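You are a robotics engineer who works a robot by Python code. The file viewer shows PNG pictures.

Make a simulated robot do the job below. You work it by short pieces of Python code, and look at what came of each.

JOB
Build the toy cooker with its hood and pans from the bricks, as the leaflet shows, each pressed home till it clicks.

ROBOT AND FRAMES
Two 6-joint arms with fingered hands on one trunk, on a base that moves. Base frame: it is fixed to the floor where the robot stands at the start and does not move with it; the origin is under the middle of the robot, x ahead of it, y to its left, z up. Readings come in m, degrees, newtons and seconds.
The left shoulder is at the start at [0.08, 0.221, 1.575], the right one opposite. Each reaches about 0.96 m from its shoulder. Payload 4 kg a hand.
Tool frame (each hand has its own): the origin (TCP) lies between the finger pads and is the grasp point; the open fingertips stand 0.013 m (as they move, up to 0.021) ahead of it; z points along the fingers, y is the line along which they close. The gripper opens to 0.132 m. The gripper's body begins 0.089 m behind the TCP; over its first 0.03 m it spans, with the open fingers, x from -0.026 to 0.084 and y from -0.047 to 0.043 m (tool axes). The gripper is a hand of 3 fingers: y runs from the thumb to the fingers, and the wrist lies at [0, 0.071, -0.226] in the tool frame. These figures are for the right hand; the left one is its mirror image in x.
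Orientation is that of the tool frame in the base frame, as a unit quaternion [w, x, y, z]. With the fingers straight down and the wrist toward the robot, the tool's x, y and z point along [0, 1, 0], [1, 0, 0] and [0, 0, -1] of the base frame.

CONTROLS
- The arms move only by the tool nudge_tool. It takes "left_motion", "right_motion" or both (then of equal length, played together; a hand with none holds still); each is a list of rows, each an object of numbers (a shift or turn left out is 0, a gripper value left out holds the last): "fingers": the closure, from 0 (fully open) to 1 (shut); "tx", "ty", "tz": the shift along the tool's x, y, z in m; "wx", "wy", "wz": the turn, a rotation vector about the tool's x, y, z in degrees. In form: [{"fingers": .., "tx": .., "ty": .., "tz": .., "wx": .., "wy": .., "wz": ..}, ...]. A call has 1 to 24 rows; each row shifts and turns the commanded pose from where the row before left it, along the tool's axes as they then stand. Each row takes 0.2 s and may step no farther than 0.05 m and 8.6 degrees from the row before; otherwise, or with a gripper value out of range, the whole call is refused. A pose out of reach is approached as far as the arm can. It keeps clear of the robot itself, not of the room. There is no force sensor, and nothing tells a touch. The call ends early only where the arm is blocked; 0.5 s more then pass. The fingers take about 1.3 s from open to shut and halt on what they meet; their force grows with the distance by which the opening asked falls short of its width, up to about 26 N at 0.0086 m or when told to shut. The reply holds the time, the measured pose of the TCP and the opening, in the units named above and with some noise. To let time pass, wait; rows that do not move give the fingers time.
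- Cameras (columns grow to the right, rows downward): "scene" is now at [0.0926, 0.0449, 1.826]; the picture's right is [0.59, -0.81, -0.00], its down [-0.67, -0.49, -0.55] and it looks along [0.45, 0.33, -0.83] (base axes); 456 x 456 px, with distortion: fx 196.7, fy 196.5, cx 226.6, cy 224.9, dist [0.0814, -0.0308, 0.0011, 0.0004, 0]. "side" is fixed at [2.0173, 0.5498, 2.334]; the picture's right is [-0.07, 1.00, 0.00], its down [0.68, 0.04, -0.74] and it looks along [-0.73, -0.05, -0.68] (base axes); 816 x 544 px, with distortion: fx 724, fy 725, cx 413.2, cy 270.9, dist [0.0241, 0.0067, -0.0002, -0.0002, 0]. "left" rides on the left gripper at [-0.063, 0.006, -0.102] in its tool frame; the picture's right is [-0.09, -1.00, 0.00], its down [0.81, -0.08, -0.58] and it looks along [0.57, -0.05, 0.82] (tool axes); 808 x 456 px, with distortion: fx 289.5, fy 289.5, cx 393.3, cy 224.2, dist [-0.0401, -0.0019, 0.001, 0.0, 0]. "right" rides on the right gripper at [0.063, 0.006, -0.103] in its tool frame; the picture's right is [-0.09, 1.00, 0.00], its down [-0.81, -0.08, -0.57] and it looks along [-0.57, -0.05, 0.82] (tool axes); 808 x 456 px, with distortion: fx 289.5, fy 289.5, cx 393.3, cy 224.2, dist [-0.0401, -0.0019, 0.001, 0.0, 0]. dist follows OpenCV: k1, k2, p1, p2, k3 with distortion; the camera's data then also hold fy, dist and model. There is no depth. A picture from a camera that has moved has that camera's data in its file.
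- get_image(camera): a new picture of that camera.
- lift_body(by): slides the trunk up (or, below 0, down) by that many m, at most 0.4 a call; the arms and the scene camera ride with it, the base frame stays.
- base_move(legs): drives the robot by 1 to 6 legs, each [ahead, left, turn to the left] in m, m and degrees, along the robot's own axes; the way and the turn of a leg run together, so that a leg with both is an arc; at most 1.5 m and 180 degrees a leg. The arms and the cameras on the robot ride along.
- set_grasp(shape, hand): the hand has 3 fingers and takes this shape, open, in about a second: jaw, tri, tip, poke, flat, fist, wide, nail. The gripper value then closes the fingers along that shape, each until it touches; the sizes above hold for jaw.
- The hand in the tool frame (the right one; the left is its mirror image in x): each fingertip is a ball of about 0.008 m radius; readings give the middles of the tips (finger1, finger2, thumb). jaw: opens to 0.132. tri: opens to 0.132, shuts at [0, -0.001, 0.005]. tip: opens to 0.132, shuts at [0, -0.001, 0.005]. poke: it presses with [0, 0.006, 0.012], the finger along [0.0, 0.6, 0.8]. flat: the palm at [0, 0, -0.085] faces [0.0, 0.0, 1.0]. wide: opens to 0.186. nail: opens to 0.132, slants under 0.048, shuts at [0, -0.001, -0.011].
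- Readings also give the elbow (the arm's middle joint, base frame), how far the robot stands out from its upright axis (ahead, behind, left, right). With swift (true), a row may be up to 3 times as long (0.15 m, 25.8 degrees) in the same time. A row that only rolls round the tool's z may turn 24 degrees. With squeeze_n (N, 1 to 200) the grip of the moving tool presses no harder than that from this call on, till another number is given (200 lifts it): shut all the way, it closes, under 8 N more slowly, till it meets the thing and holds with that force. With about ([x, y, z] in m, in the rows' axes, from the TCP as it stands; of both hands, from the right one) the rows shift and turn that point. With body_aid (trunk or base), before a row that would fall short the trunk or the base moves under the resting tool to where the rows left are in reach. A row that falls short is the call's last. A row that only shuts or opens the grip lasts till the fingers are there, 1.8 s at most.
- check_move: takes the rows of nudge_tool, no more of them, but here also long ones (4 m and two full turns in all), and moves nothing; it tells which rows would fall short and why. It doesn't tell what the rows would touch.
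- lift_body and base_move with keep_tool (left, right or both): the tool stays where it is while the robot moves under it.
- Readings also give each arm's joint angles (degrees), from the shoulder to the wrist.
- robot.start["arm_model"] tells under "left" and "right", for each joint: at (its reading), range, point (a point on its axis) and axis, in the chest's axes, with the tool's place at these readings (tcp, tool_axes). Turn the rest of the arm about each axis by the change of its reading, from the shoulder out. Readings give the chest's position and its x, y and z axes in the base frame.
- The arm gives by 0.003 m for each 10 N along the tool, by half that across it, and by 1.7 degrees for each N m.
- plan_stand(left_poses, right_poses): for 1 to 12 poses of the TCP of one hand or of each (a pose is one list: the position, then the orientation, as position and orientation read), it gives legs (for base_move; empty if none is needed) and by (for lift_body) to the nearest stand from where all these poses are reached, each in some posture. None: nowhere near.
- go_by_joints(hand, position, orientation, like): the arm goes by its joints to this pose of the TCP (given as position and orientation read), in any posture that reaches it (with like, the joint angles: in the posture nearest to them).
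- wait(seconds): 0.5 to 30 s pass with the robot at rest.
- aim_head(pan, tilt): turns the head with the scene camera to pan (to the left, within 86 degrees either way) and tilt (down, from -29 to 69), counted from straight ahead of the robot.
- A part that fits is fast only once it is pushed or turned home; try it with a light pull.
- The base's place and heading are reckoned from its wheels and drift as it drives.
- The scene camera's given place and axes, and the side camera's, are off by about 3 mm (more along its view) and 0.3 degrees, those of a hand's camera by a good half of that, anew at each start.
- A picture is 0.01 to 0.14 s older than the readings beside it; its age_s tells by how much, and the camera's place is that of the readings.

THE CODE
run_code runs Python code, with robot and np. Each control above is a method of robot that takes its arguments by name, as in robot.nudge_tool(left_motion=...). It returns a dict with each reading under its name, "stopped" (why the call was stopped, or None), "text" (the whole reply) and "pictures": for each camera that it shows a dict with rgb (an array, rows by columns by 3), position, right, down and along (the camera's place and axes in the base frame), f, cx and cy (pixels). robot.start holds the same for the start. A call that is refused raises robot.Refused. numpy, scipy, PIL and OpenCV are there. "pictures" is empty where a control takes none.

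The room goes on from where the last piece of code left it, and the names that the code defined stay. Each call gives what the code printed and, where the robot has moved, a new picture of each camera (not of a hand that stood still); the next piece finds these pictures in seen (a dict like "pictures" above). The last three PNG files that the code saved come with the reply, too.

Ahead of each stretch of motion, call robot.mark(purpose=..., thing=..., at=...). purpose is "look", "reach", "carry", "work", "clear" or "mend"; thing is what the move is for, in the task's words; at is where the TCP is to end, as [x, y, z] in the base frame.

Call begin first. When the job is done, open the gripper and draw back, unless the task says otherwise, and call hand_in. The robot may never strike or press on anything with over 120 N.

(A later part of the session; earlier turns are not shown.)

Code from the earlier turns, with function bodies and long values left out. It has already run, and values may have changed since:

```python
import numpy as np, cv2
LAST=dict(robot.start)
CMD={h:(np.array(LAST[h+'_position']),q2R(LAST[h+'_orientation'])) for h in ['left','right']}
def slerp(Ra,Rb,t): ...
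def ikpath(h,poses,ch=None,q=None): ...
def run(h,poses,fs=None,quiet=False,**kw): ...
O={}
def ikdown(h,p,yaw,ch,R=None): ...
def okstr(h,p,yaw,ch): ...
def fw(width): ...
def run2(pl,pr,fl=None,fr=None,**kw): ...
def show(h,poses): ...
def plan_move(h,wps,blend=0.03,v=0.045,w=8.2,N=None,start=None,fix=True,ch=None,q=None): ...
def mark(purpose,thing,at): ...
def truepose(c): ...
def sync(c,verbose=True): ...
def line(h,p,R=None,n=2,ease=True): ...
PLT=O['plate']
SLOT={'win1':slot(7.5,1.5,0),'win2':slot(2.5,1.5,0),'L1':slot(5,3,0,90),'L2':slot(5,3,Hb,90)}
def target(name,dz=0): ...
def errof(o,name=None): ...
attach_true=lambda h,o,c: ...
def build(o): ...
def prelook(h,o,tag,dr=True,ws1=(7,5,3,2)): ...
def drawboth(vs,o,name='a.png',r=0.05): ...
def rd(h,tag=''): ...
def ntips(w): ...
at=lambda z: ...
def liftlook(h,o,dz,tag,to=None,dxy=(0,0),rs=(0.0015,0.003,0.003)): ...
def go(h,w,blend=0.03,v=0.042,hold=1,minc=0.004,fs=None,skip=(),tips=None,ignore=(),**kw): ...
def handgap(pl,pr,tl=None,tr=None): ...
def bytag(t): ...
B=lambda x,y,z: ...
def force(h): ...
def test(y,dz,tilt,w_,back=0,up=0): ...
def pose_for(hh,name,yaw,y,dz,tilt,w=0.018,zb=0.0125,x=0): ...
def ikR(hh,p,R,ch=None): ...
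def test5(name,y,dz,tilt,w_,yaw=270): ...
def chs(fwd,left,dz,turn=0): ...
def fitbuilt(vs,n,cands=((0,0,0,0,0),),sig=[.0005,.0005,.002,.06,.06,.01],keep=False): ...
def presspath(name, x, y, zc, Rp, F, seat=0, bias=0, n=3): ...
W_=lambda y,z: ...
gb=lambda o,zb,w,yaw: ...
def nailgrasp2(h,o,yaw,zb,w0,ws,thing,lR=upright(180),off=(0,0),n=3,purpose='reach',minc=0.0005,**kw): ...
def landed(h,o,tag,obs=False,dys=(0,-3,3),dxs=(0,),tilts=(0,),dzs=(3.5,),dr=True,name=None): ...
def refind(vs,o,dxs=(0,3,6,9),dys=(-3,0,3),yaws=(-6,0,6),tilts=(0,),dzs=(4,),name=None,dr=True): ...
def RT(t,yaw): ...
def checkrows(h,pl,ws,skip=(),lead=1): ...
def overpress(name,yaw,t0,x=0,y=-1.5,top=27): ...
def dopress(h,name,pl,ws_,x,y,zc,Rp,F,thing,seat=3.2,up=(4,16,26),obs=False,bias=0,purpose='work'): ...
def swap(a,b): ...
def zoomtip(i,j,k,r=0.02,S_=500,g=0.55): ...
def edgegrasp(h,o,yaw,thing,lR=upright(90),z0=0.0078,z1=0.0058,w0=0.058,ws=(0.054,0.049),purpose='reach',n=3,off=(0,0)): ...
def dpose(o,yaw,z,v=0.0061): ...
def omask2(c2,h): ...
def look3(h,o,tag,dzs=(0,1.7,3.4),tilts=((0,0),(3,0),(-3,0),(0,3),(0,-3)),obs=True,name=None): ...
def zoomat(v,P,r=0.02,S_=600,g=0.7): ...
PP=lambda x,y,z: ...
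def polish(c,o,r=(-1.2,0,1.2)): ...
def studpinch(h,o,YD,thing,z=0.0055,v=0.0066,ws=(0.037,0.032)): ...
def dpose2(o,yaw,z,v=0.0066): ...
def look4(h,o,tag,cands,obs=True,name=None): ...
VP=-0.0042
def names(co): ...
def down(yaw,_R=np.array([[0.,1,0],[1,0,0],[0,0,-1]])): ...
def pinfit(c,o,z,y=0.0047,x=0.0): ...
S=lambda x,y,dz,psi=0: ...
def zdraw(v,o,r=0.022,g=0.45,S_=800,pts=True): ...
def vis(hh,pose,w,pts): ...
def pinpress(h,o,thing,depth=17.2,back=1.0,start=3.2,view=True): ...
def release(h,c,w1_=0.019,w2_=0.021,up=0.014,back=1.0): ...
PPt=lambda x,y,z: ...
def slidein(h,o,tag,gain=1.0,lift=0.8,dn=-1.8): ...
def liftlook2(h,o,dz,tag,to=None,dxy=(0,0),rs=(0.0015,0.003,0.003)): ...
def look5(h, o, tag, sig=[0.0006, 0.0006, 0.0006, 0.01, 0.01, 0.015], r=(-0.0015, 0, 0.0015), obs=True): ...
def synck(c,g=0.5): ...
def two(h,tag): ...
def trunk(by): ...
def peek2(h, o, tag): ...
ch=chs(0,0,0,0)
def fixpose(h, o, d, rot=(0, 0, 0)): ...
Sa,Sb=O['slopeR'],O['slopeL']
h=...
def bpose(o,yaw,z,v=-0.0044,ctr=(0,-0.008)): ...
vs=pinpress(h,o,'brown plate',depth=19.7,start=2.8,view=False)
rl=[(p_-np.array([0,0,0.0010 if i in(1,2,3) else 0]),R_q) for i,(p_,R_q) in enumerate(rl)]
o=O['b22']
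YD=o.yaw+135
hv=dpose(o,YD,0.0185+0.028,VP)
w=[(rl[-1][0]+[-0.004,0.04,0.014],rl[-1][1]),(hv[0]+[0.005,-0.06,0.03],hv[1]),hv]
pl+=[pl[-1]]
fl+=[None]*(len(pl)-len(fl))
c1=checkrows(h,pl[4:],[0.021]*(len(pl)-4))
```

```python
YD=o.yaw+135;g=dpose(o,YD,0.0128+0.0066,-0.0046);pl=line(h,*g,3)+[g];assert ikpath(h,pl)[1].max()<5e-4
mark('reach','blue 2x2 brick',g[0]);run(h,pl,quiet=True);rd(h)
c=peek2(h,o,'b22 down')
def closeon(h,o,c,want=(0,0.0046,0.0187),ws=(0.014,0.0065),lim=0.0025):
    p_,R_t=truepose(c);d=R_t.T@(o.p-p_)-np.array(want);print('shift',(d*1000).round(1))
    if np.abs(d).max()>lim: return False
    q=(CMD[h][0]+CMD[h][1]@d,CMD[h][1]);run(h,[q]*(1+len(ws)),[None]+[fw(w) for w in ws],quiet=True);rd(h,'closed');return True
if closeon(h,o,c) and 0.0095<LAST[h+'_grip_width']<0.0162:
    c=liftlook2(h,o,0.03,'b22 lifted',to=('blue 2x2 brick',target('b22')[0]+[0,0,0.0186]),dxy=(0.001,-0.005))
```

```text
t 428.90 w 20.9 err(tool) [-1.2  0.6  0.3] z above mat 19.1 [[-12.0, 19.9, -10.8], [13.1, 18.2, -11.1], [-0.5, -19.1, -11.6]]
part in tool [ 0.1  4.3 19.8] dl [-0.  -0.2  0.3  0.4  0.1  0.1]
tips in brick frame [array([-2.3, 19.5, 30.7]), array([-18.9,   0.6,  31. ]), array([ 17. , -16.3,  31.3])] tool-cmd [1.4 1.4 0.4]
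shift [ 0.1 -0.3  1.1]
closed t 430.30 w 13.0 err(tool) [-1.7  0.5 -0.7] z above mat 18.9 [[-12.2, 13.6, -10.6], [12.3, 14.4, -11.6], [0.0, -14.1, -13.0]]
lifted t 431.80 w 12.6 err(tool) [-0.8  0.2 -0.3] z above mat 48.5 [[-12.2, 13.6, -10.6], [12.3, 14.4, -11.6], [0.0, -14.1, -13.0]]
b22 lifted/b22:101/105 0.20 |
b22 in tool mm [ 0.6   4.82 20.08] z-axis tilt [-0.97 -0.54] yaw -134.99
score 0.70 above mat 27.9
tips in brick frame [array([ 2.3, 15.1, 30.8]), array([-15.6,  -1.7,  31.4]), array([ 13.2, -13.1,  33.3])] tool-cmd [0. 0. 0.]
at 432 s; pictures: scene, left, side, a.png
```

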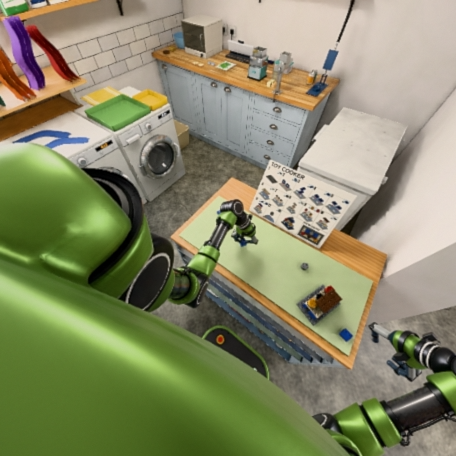

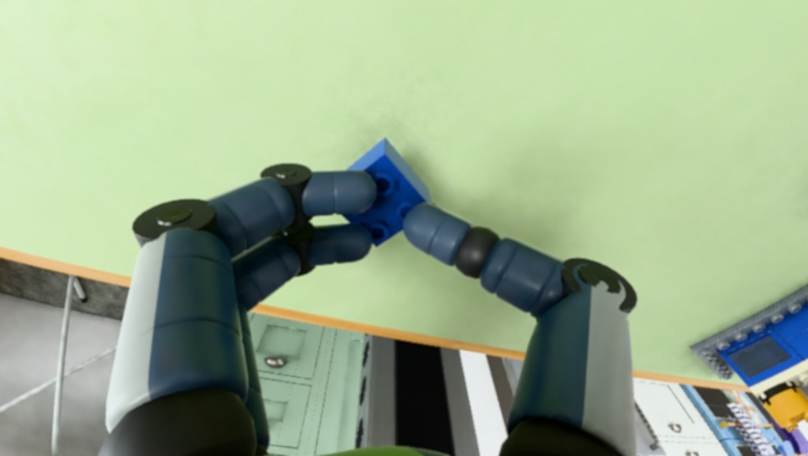

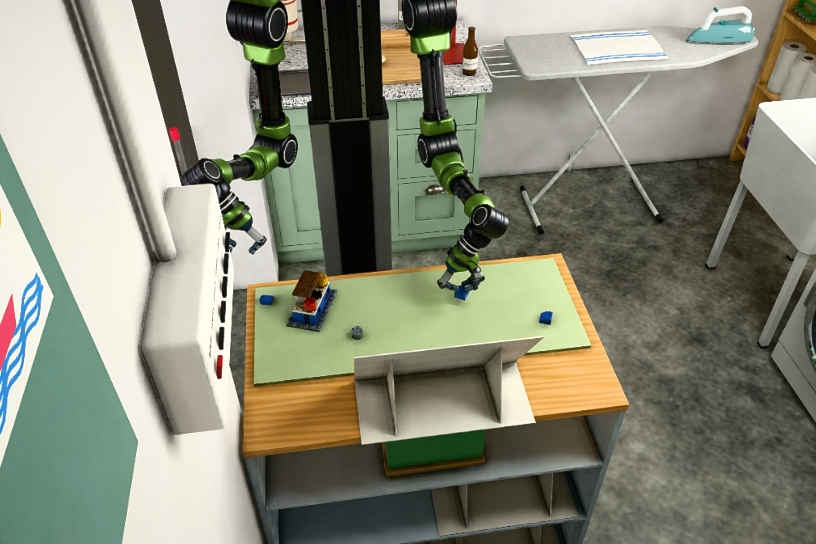

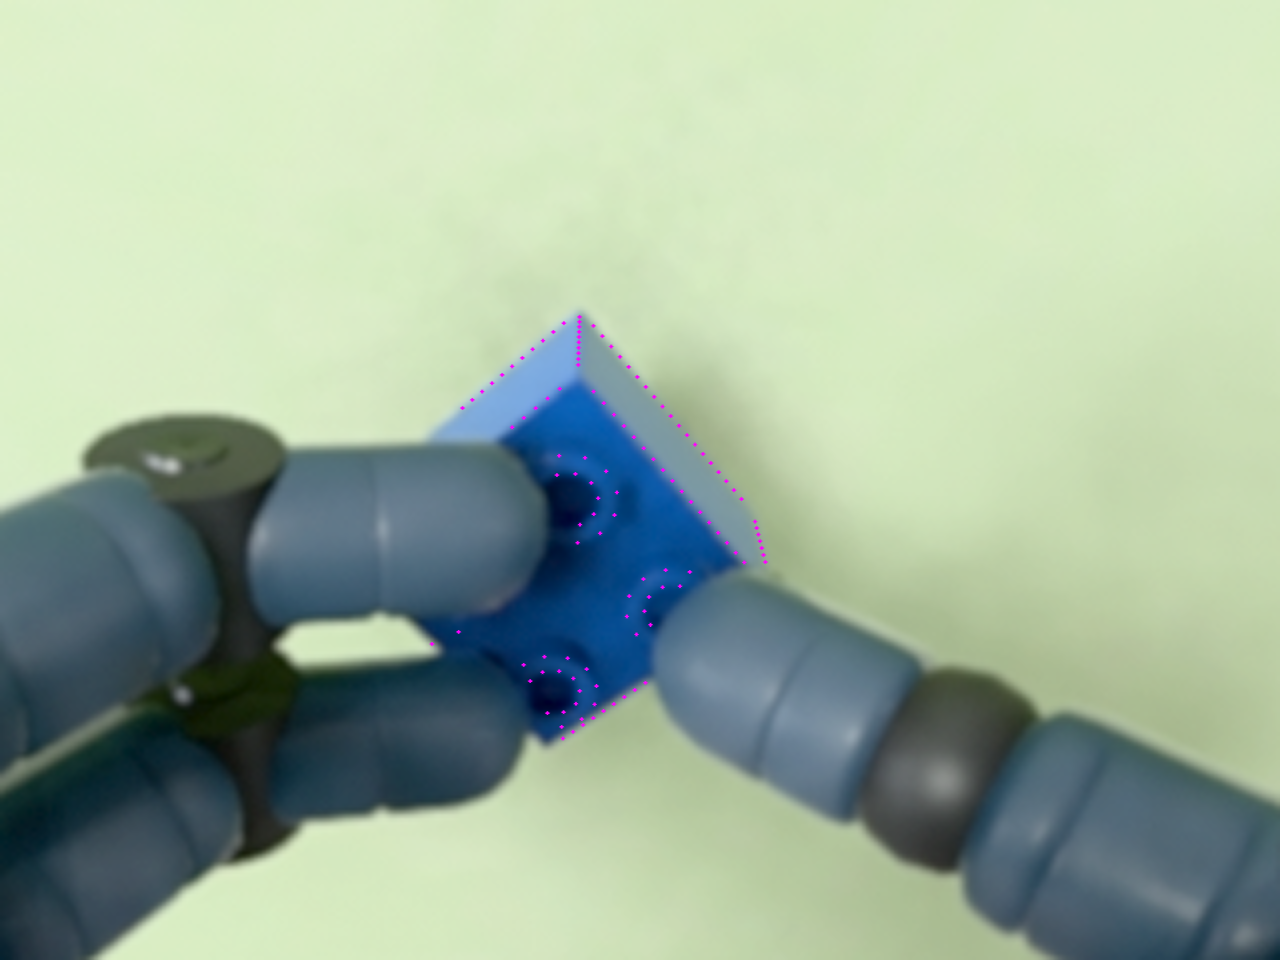

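```python
YL=PLT.yaw+135
hv=S(0,0,9);pa,Ra=CMD[h]
w=[(pa+[0.012,-0.09,0.06],Ra),(np.array([0.612,0.32,1.038]),hv[1]),(hv[0]+[-0.003,0.03,0.018],hv[1]),hv]
pl=plan_move(h,w,blend=0.03,v=0.04);g_=handgap(pl,[CMD['right']]*len(pl));print(g_)
if g_[0]>0.02:
    ok=go(h,w,minc=0.003,v=0.04,blend=0.03)
    if ok: vs=look5(h,o,'b22 hover slot',sig=[.0008,.0008,.001,.02,.02,.015])
```

```text
(np.float64(0.038312509388609584), 12)
left 14 rows; max err 0.0000 q4 min 85 q6 min -94.1 q7 [ 95. 154.] bad rows [] z min 0.952
clear mm: brown 4.8 held@12.0 | wh2 11.2 held@12.0 | red 28.9 held@12.0 | yel 28.9 held@12.0
left t=435.7 pos [0.6343 0.1601 1.0168] err mm [ 2.6 -0.4  0.4] rot err [-0.14  0.01 -0.05] grip 0.0126 q [-42.8, 18.0, 0.0, 85.6, 15.9, -65.8, 154.4] chest z 1.5443 stopped None
left score 0.74 [ 0.3  1.2 -0.3 -0.1  0.1  0. ]
right score 0.71 [ 0.3 -0.  -0.7  2.3 -2.7  0.5]
b22 hover slot/b22:94/105 0.22 | b22 hover slot/plate:359/370 0.37 | b22 hover slot obs/b22:96/107 0.32 | b22 hover slot obs/plate:551/578 0.29 |
ERR (array([ 2.83, -0.03, 10.51]), array([-0.26, -0.05, -0.61])) | plate [0.6309 0.1797 0.8913] -9.48 | tool-cmd [ 1.92 -0.75  0.7 ] in tool [-0.    4.9  19.27]
at 436 s; pictures: scene, left, side, a.png
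```

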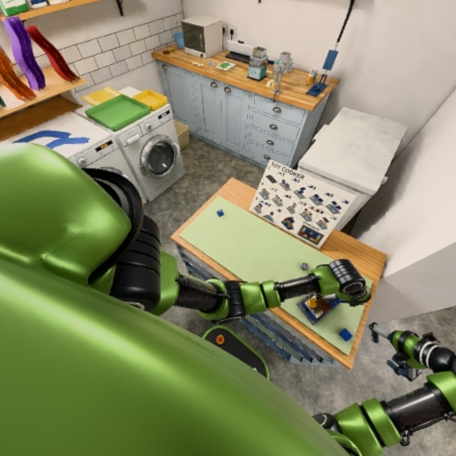

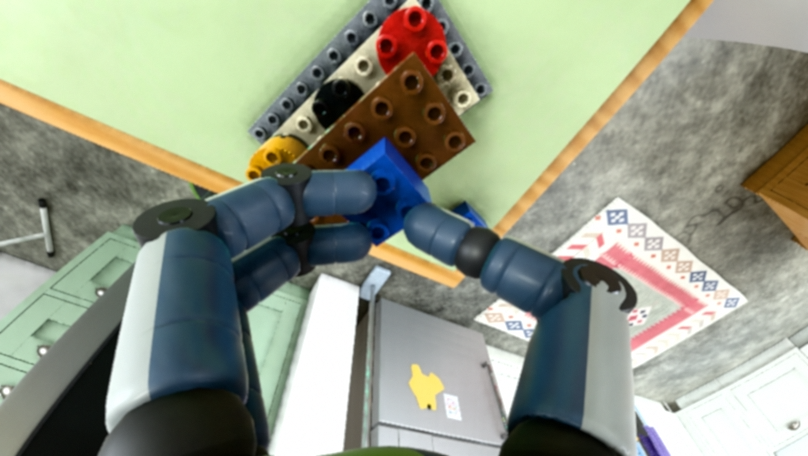

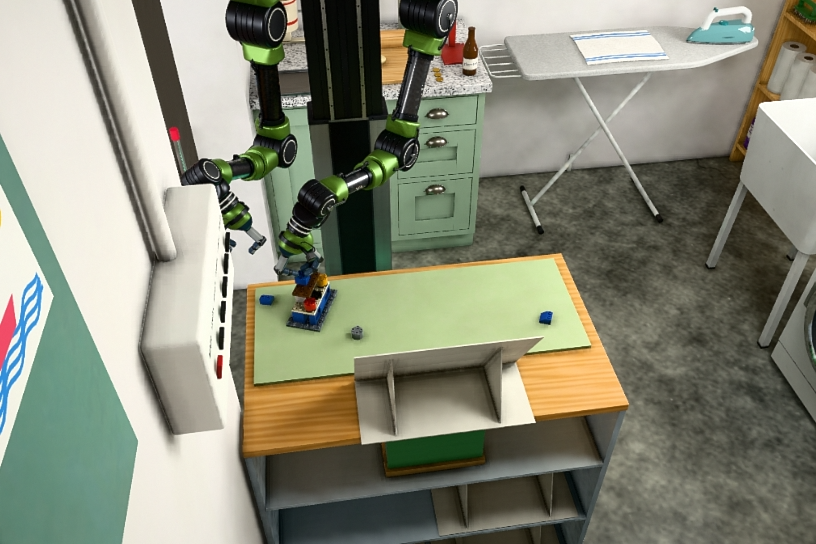

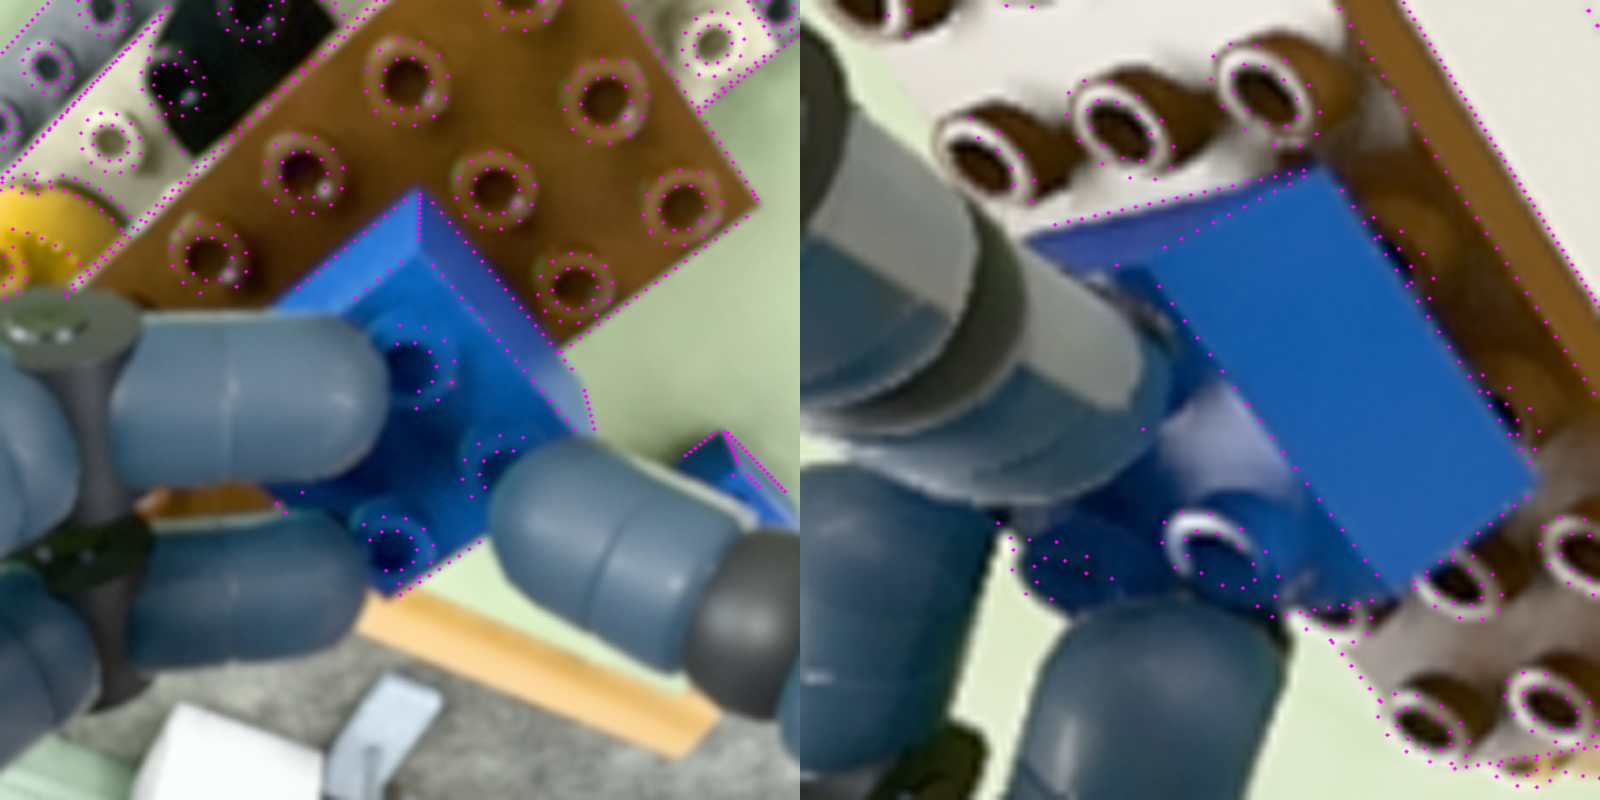

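```python
attach_true(h,o,vs[0]);synck(vs[0],0.55)
pl=[S(0.5,0,8),S(0,0,5.8),S(0,0,5.2)];run(h,pl,quiet=True);rd(h)
vs=look5(h,o,'b22 low')
```

```text
t 436.50 w 12.6 err(tool) [-1.2  0.6 -0.9] z above mat 121.4 [[-12.2, 13.6, -10.6], [12.3, 14.4, -11.6], [0.0, -14.1, -13.0]]
left score 0.74 [0.4 0.5 0.4 1.1 0.6 2.5]
right score 0.69 [ 0.4  0.1 -0.4  2.  -2.1 -0.8]
b22 low/b22:94/105 0.26 | b22 low/plate:321/329 0.37 | b22 low obs/b22:99/104 0.25 | b22 low obs/plate:550/578 0.30 |
ERR (array([0.13, 0.06, 6.69]), array([-0.19,  0.2 ,  0.29])) | plate [0.6308 0.1797 0.8913] -9.43 | tool-cmd [0.05 0.07 1.38] in tool [-0.1   4.92 19.16]
at 437 s; pictures: scene, left, side, a.png
```

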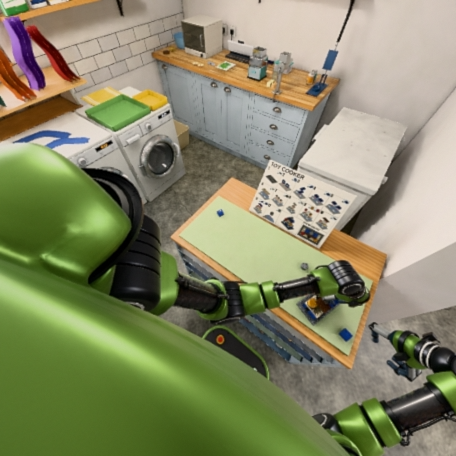

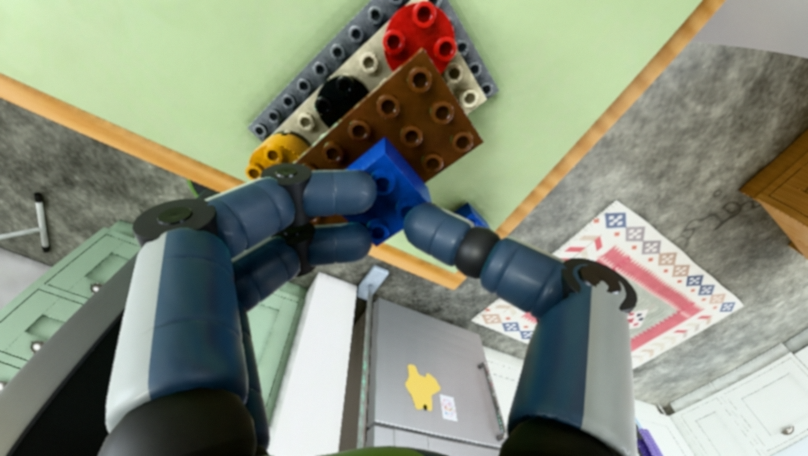

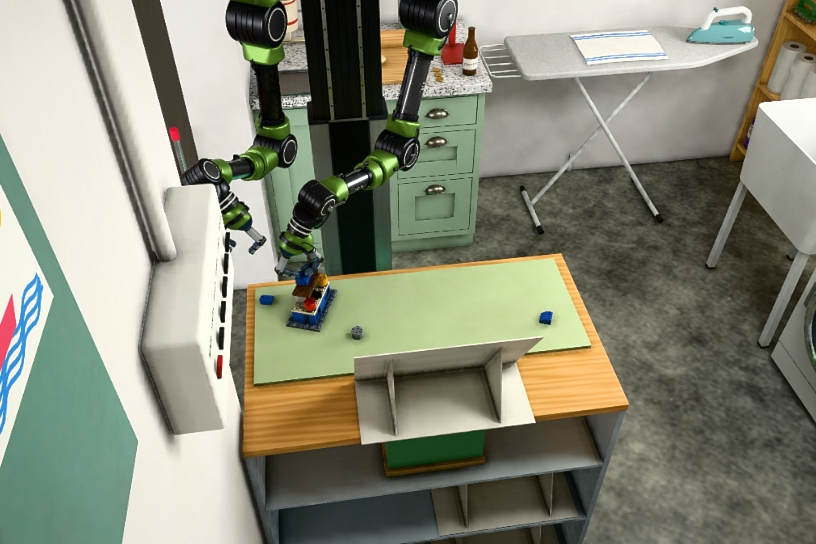

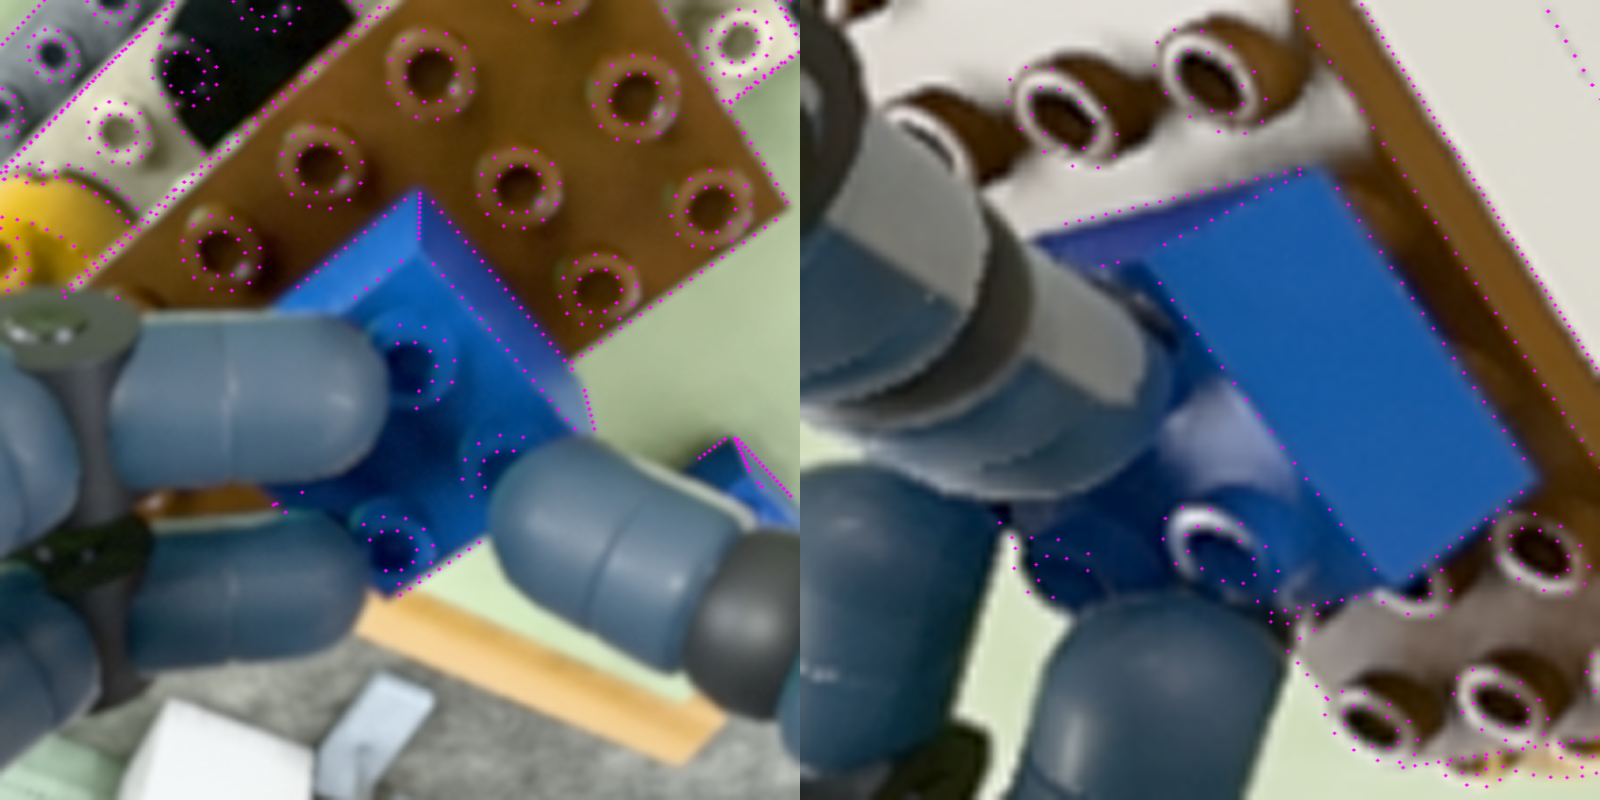

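```python
attach_true(h,o,vs[0]);sync(vs[0],False)
pl=[fixpose(h,o,[-0.1,0,-2.2],(0.1,-0.1,-0.2)),fixpose(h,o,[-0.1,0,-4.2],(0.1,-0.1,-0.2))];run(h,pl,quiet=True);rd(h)
vs=look5(h,o,'b22 set');e=errof(o)[0]
if np.abs(e[:2]).max()<0.42 and e[2]<4.0:
    vs=pinpress(h,o,'blue 2x2 brick',depth=17.4,start=2.5,view=False);drawboth(vs,o)
```

```text
t 437.40 w 12.7 err(tool) [-1.1  0.3 -0.4] z above mat 118.1 [[-12.2, 13.6, -10.6], [12.3, 14.4, -11.6], [0.0, -14.1, -13.0]]
left score 0.76 [ 0.8  1.4  1.8 -0.3  0.1  2.7]
right score 0.68 [ 0.4  0.2 -0.2  1.6 -1.2 -1.5]
b22 set/b22:95/105 0.33 | b22 set/plate:324/331 0.34 | b22 set obs/b22:102/105 0.23 | b22 set obs/plate:547/575 0.32 |
ERR (array([0.01, 0.04, 3.32]), array([ 0.23,  0.15, -0.24])) | plate [0.6312 0.1799 0.8913] -9.28 | tool-cmd [0.44 0.29 0.92] in tool [ 0.13  4.91 19.24]
 t 438.70 w 16.1 err(tool) [ -3.4  -0.9 -16. ] z above mat 113.8 [[-12.1, 16.2, -12.2], [12.1, 16.7, -12.2], [-0.5, -12.3, -15.6]]
F 53
search plate 0.67 [0.6316 0.1806 0.8913] -9.4
plate [0.6317 0.1806 0.8913] -9.2 score 0.73
tips rel slot [array([ 0.8, 15.4, 28.9]), array([-16.6,  -1.4,  28.2]), array([ 12.8, -12.9,  32.6])]
true-cmd [ 1.2  0.7 14.9]
  cand (0, 0, 0, 0, 0) (array([-0.04, -0.03, -0.41]), array([0.98, 0.1 , 0.04])) score 0.83
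  cand (0, 1.6, 0, 0, 0) (array([-0.01, -0.01,  0.15]), array([-0.26,  0.39, -0.05])) score 0.68
  cand (0, 3.2, 0, 0, 0) (array([-0.02,  0.01,  1.93]), array([-0.18,  0.76, -0.04])) score 0.37
best b22 (array([-0.04, -0.03, -0.41]), array([0.98, 0.1 , 0.04]))
at 439 s; pictures: scene, left, side, a.png
```

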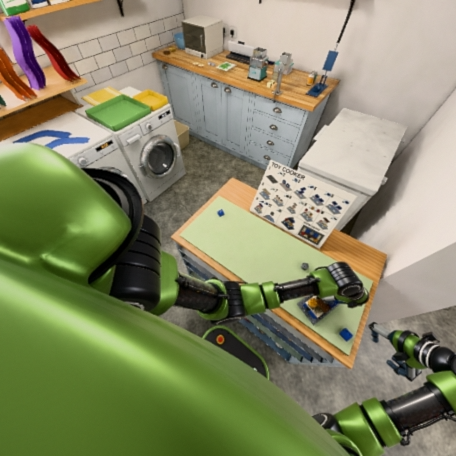

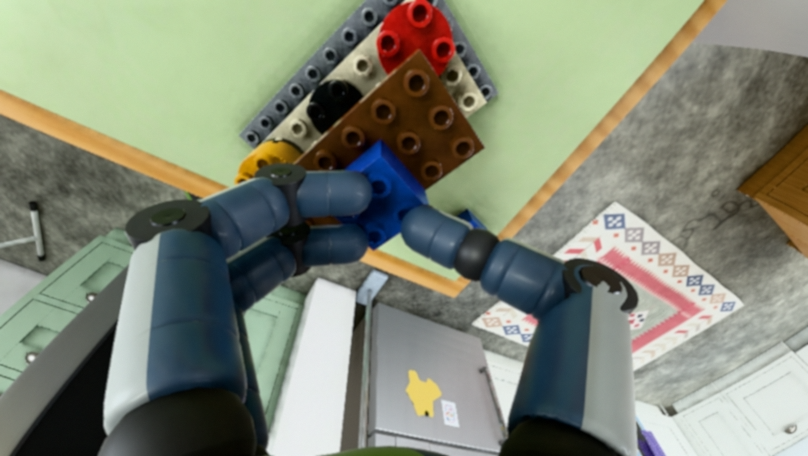

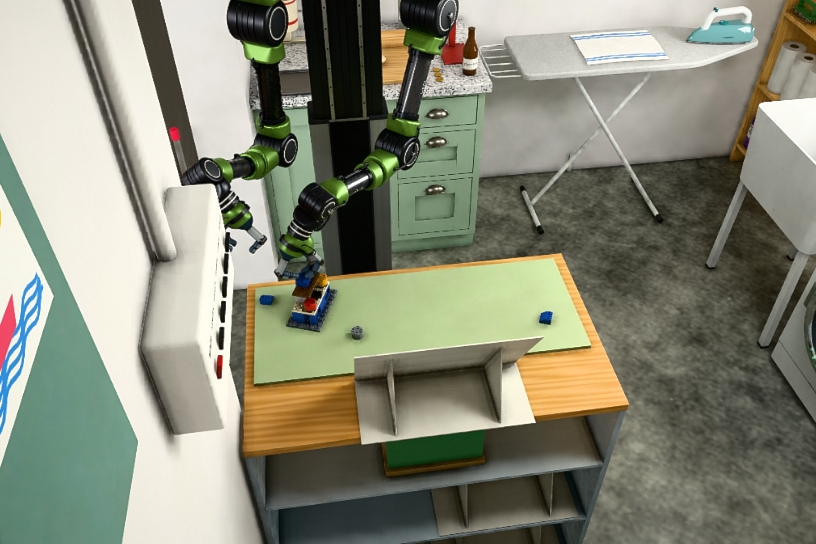

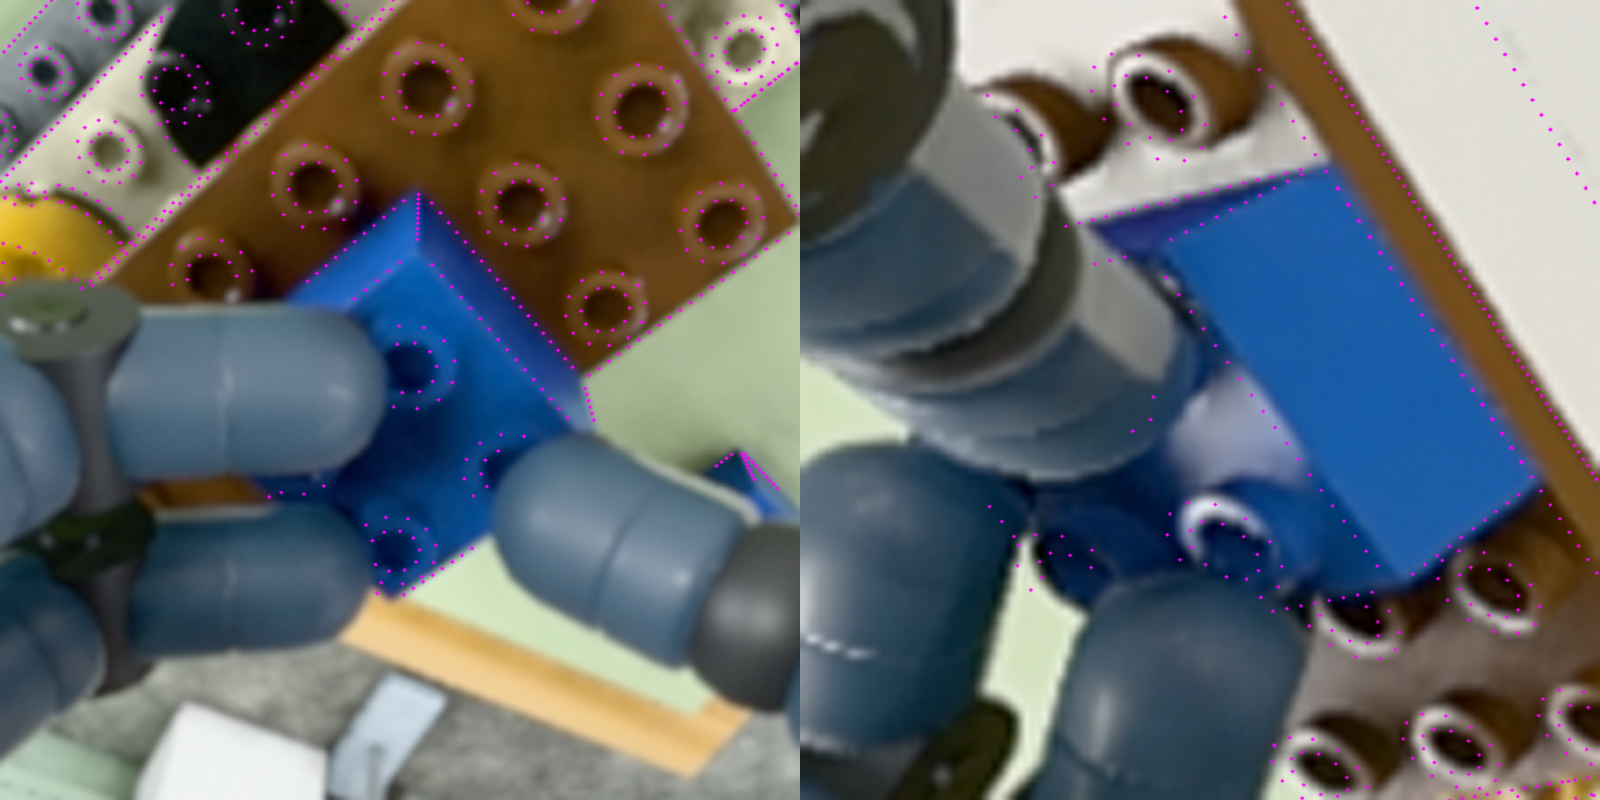

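```python
build(O['b22']); print(Sb.p,Sb.yaw,Sa.p,Sa.yaw)
for dz in(-0.09,-0.11,-0.13):
    c_=chs(0,0,dz);print(dz,'Sb',[okstr('left',Sb.p+[0,0,z],Sb.yaw+90,c_) for z in(0.001,0.03,0.05)],'roll',[okstr('left',Sb.p+[0.01,-0.04,0.04],y,c_) for y in(0,20,40,60,80)])
    print('    far',[okstr('left',target('slopeR')[0]+[0,0,z],80,c_) for z in(0,0.04)],'R near',[okstr('right',target('slopeL')[0]+[0,0,z],260,c_) for z in(0,0.04)],'Sa',[okstr('right',Sa.p+[0,0,z],265.6,c_) for z in(0.03,0.1)],'grey',okstr('left',target('grey')[0]+[0,0,0.04],125,c_),okstr('left',O['grey'].p+[0,0,0.12],88.7,c_))
```

```text
[0.6336 0.822  0.8913] -101.63766610688975 [0.6094 0.048  0.8913] 175.58953009869992
-0.09 Sb [' 348[  5, -95, -38]X', ' 348[ 28,-108, -45] ', ' 348[ 36,-113, -48] '] roll ['   0[ 35,-115, -33]X', '  20[ 28,-115, -12]X', '  40[ 27,-115,   7]X', '  60[ 33,-115,  27]X', '  80[ 41,-115,  48]X']
    far ['  80[ 73, -92, 111] ', '  80[ 78, -97, 115] '] R near [' 260[120,-100, 123] ', ' 260[125,-105, 128] '] Sa [' 265[109,-106,  97] ', ' 265[118,-115, 106]X'] grey  125[ 97, -84, 158]    88[ 75, -99, 107] 
-0.11 Sb [' 348[ 23,-105, -43] ', ' 348[ 36,-113, -48] ', ' 348[ 41,-115, -50]X'] roll ['   0[ 41,-115, -35]X', '  20[ 36,-115, -13]X', '  40[ 35,-115,   7]X', '  60[ 39,-115,  29]X', '  80[ 46,-115,  50]X']
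    far ['  80[ 76, -94, 113] ', '  80[ 80, -99, 116] '] R near [' 260[123,-102, 125] ', ' 260[127,-108, 130] '] Sa [' 265[112,-109, 100] ', ' 265[120,-115, 109]X'] grey  125[ 99, -86, 159]    88[ 77,-101, 109] 
-0.13 Sb [' 348[ 33,-111, -47] ', ' 348[ 41,-115, -50]X', ' 348[ 46,-115, -52]X'] roll ['   0[ 46,-115, -37]X', '  20[ 42,-115, -14]X', '  40[ 41,-115,   8]X', '  60[ 44,-115,  31]X', '  80[ 50,-115,  52]X']
    far ['  80[ 78, -97, 115] ', '  80[ 81,-101, 118] '] R near [' 260[125,-105, 128] ', ' 260[128,-111, 133] '] Sa [' 265[114,-111, 102] ', ' 265[122,-115, 112]X'] grey  125[100, -89, 160]    88[ 79,-104, 111]
at 439 s; pictures: none, as the robot has not moved
```

```python
SLOT['far'],SLOT['near']=SLOT['slopeR'],SLOT['slopeL'];SLOT['slopeR'],SLOT['slopeL']=SLOT['near'],SLOT['far']
print(SLOT['slopeR'][0],SLOT['slopeL'][0])   # part 'slopeR' (by the right hand) now goes to the near place
pts=[PPt(-48,0,97),PPt(-48,-32,103),PPt(-16,0,115),PPt(-32,-16,120),PPt(-16,0,97)]
rps=[(target('slopeR')[0]+[0,0,z],down(260)) for z in(0.002,0.04)]
res=[]
for x in(0.47,0.50,0.53,0.56,0.59,0.62):
  for y in(0.30,0.33,0.36):
   for z in(0.99,1.02,1.05):
    for yw in(120,130,140):
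        ps=(np.array([x,y,z]),down(yw));d,u=vis('left',ps,0.044,pts)
        if d.min()>6 and ikdown('left',ps[0],yw,ch)[1]<5e-4:
            g=handgap([ps]*2,rps,ntips(0.044),ntips(0.05))[0]
            if g>0.025: res.append((abs(x-0.62)+abs(z-1.02)+abs(y-0.3)*0.5,x,y,z,yw,d.round(),u[3].round(),round(g,3)))
for r_ in sorted(res,key=lambda a:a[0])[:10]: print(r_)
```

```text
[-0.032 -0.016  0.096] [ 0.032 -0.016  0.096]
(0.015000000000000013, 0.62, 0.33, 1.02, 140, array([67., 70., 45., 49., 34.], dtype=float32), array([490., 368.]), np.float64(0.044))
(0.03, 0.62, 0.36, 1.02, 140, array([70., 49., 26., 28., 38.], dtype=float32), array([505., 384.]), np.float64(0.071))
(0.030000000000000027, 0.62, 0.3, 1.05, 140, array([41., 55., 20., 46.,  9.], dtype=float32), array([464., 313.]), np.float64(0.03))
(0.04500000000000004, 0.62, 0.33, 0.99, 140, array([61., 35., 13., 17., 34.], dtype=float32), array([503., 412.]), np.float64(0.033))
(0.04500000000000004, 0.62, 0.33, 1.05, 140, array([48., 60., 27., 52., 16.], dtype=float32), array([481., 332.]), np.float64(0.051))
(0.060000000000000026, 0.62, 0.36, 1.05, 140, array([52., 63., 32., 55., 23.], dtype=float32), array([495., 349.]), np.float64(0.074))
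(0.10499999999999998, 0.53, 0.33, 1.02, 120, array([34., 12., 84., 41., 89.], dtype=float32), array([703., 257.]), np.float64(0.028))
(0.11999999999999997, 0.53, 0.36, 1.02, 120, array([23.,  6., 68., 40., 74.]), array([722., 279.]), np.float64(0.048))
(0.12, 0.5, 0.3, 1.02, 120, array([105.,  76.,  47.,  66.,  82.]), array([741., 189.]), np.float64(0.037))
(0.12, 0.5, 0.3, 1.02, 130, array([ 57.,  24.,  79.,  58., 109.]), array([704., 238.]), np.float64(0.036))
at 439 s; pictures: none, as the robot has not moved
```

```python
rl,fl=release('left',vs[0],0.019,0.021,up=0.014,back=1.0)
OBSL=(np.array([0.62,0.335,1.025]),down(140))
pl=rl+plan_move('left',[(rl[-1][0]+[-0.002,0.04,0.016],slerp(rl[-1][1],OBSL[1],0.2)),OBSL],start=rl[-1],v=0.036)
o=Sa;WG=0.044;YD=o.yaw+90;hv=gb(o,0.046,WG,YD);print(np.degrees(np.arctan2(hv[1][1,1],hv[1][0,1]))%360,hv[0]-o.p)
pr=[CMD['right']]*4+plan_move('right',[(hv[0]+[-0.003,-0.008,0.03],hv[1]),hv],v=0.024)
n=max(len(pl),len(pr))+1;pl+=[pl[-1]]*(n-len(pl));pr+=[pr[-1]]*(n-len(pr));fl+=[None]*2+list(np.linspace(fw(0.028),fw(0.044),n-8))+[None]
print(len(fl),n);show('left',pl);show('right',pr);c1=checkrows('left',pl[4:],[0.021]*3+[0.044]*(n-7));c2=checkrows('right',pr,[0.044]*n);print(handgap(pl,pr))
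if c1>0.003 and c2>0.005 and max(ikpath('left',pl)[1].max(),ikpath('right',pr)[1].max())<5e-4:
    mark('reach','blue slope',hv[0]);run2(pl,pr,fl,None);h='right';c=prelook(h,o,'Sa hover')
```

```text
265.5895300986969 [ 0.     -0.      0.0351]
12 12
left 12 rows; max err 0.0000 q4 min 81 q6 min -72.6 q7 [154. 153.] bad rows [] z min 0.997
right 12 rows; max err 0.0000 q4 min 97 q6 min -111.2 q7 [103.  88.] bad rows [] z min 0.926
rows clear: b22 9.9 T0.0.00@0 w21 | brown 29.0 T0.0.00@0 w21 | wh2 35.4 T0.0.00@0 w21 | yel 52.1 f0.0.00@0 w21 ik 1e-05
rows clear: slopeR 18.4 T0.0.00@10 w44 | wh2 19.3 T1.1.00@10 w44 | brown 19.3 T1.1.00@10 w44 | b22 20.1 T1.1.00@10 w44 ik 0.0
(np.float64(0.03333521643035185), 0)
left t=441.8 pos [0.6212 0.3373 1.0249] err mm [ 1.2  2.3 -0.1] rot err [ 0.3  -0.11 -0.35] grip 0.0435 q [-24.4, 5.7, 0.0, 103.4, 18.0, -73.3, 152.5] chest z 1.5443 stopped None
right t=441.8 pos [0.6126 0.0451 0.9284] err mm [ 3.2 -2.9  2. ] rot err [0.12 0.11 0.17] grip 0.0434 q [22.2, -3.8, 0.0, 97.9, 40.1, -96.9, 88.0] chest z 1.5443 stopped None
Sa hover/slopeR:153/156 0.21 |
slopeR [0.6087 0.0474 0.8913] yaw 175.69 moved mm [-0.7 -0.5 -0. ] deg 0.1 dl [ 0.   0.1 -0.2 -0.2 -0.  -0. ]
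true-cmd mm [ 1.59 -3.27  0.91] deg [-0.01  0.03  0.02] | true-meas [-1.61 -0.42 -1.12]
at 442 s; pictures: scene, right, left, side, a.png
```

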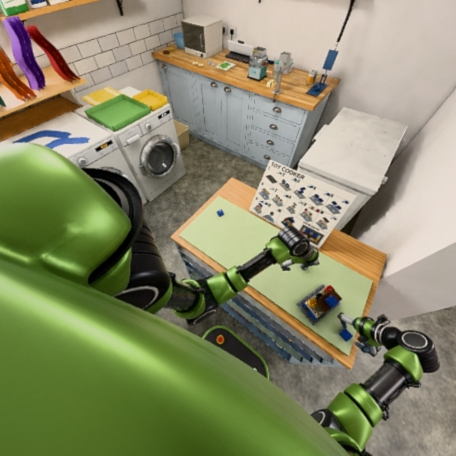

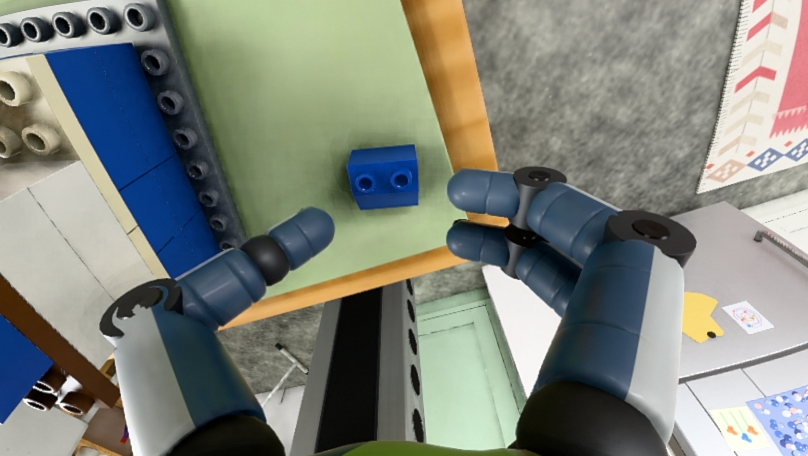

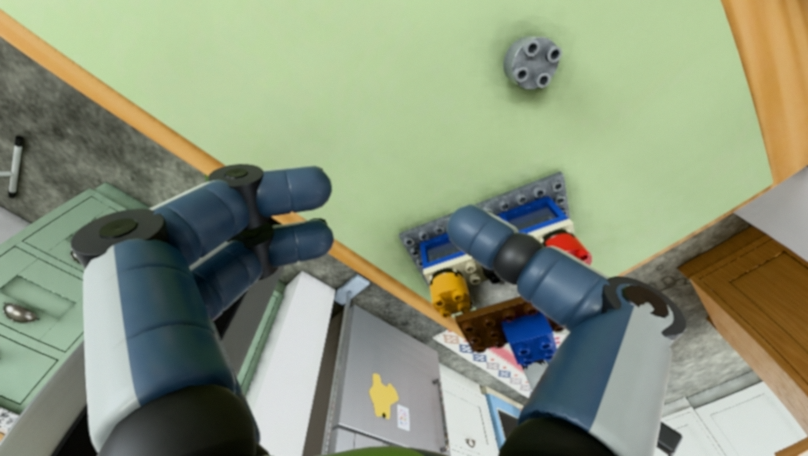

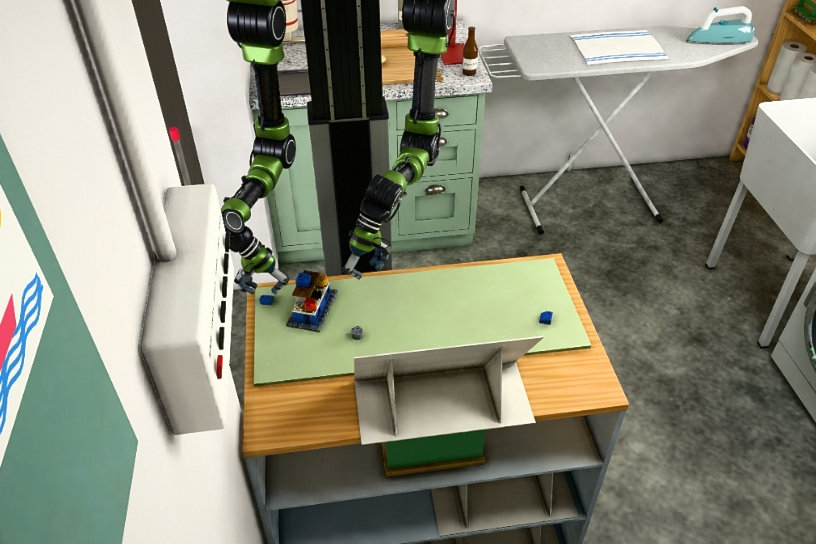

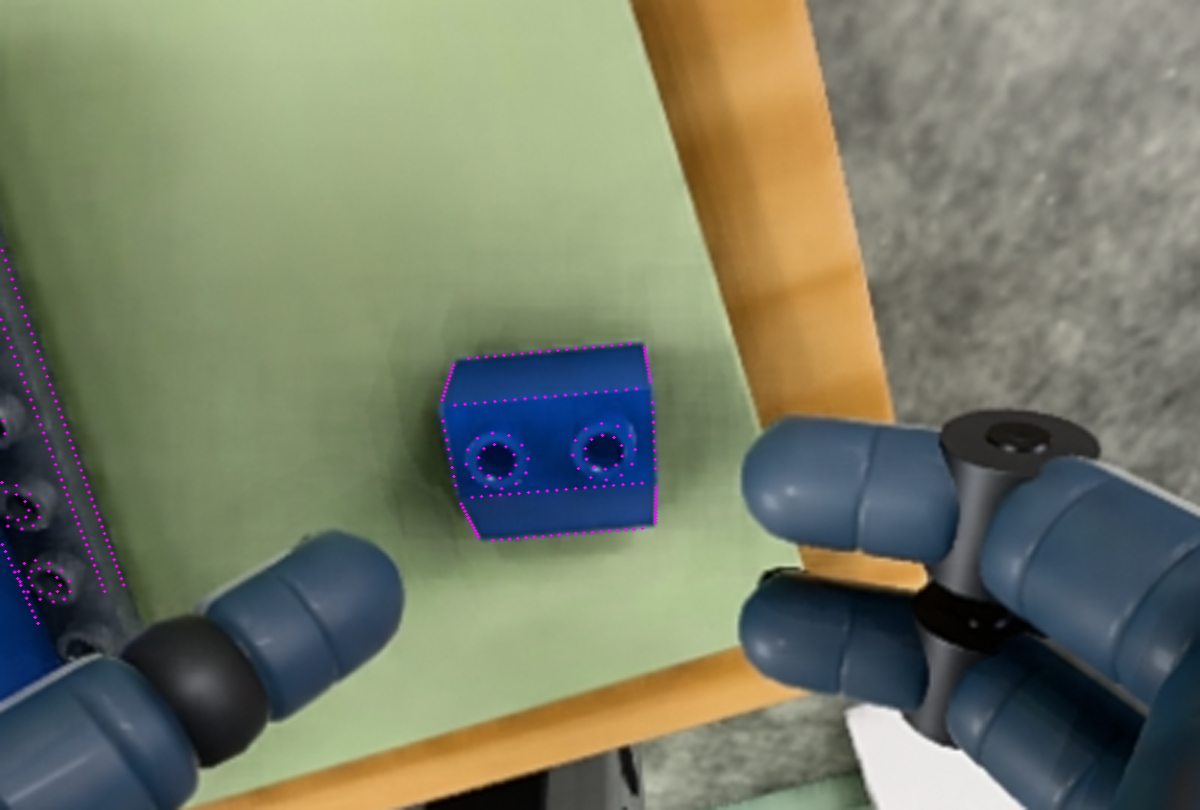

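```python
CMD[h]=(CMD[h][0]-np.array([0.0005,-0.001,0]),CMD[h][1])
nailgrasp2(h,o,o.yaw+90,0.0128,WG,[0.034,0.0245],'blue slope')
if 0.028<LAST[h+'_grip_width']<0.035:
    c=liftlook(h,o,0.03,'Sa lifted',to=('blue slope',target('slopeR')[0]+[0,0,0.002]),dxy=(-0.002,-0.001))
```

```text
clear mm: mat 3.7 T0.0.00@2.0 | cream2 19.9 T1.1.00@2.0 | wh1 19.9 T1.1.00@2.0
closed t 444.30 w 28.2 err(tool) [ 0.9 -0.  -2.9] z above mat 4.4 [[12.7, 21.4, -10.8], [-11.5, 21.7, -11.9], [0.3, -21.1, -13.5]]
lifted t 445.50 w 27.6 err(tool) [-0.5 -0.7 -1.4] z above mat 32.9 [[12.7, 21.4, -10.8], [-11.5, 21.1, -10.8], [0.6, -21.9, -12.8]]
Sa lifted/slopeR:112/113 0.16 |
slopeR in tool mm [1.28 0.07 1.53] z-axis tilt [-2.85  3.77] yaw 177.55
score 0.80 above mat 29.5
tips in brick frame [array([-11.1,  21. ,  13.1]), array([13. , 19.6, 14.3]), array([ -1. , -22.8,  12.9])] tool-cmd [0. 0. 0.]
at 445 s; pictures: scene, right, side, a.png
```

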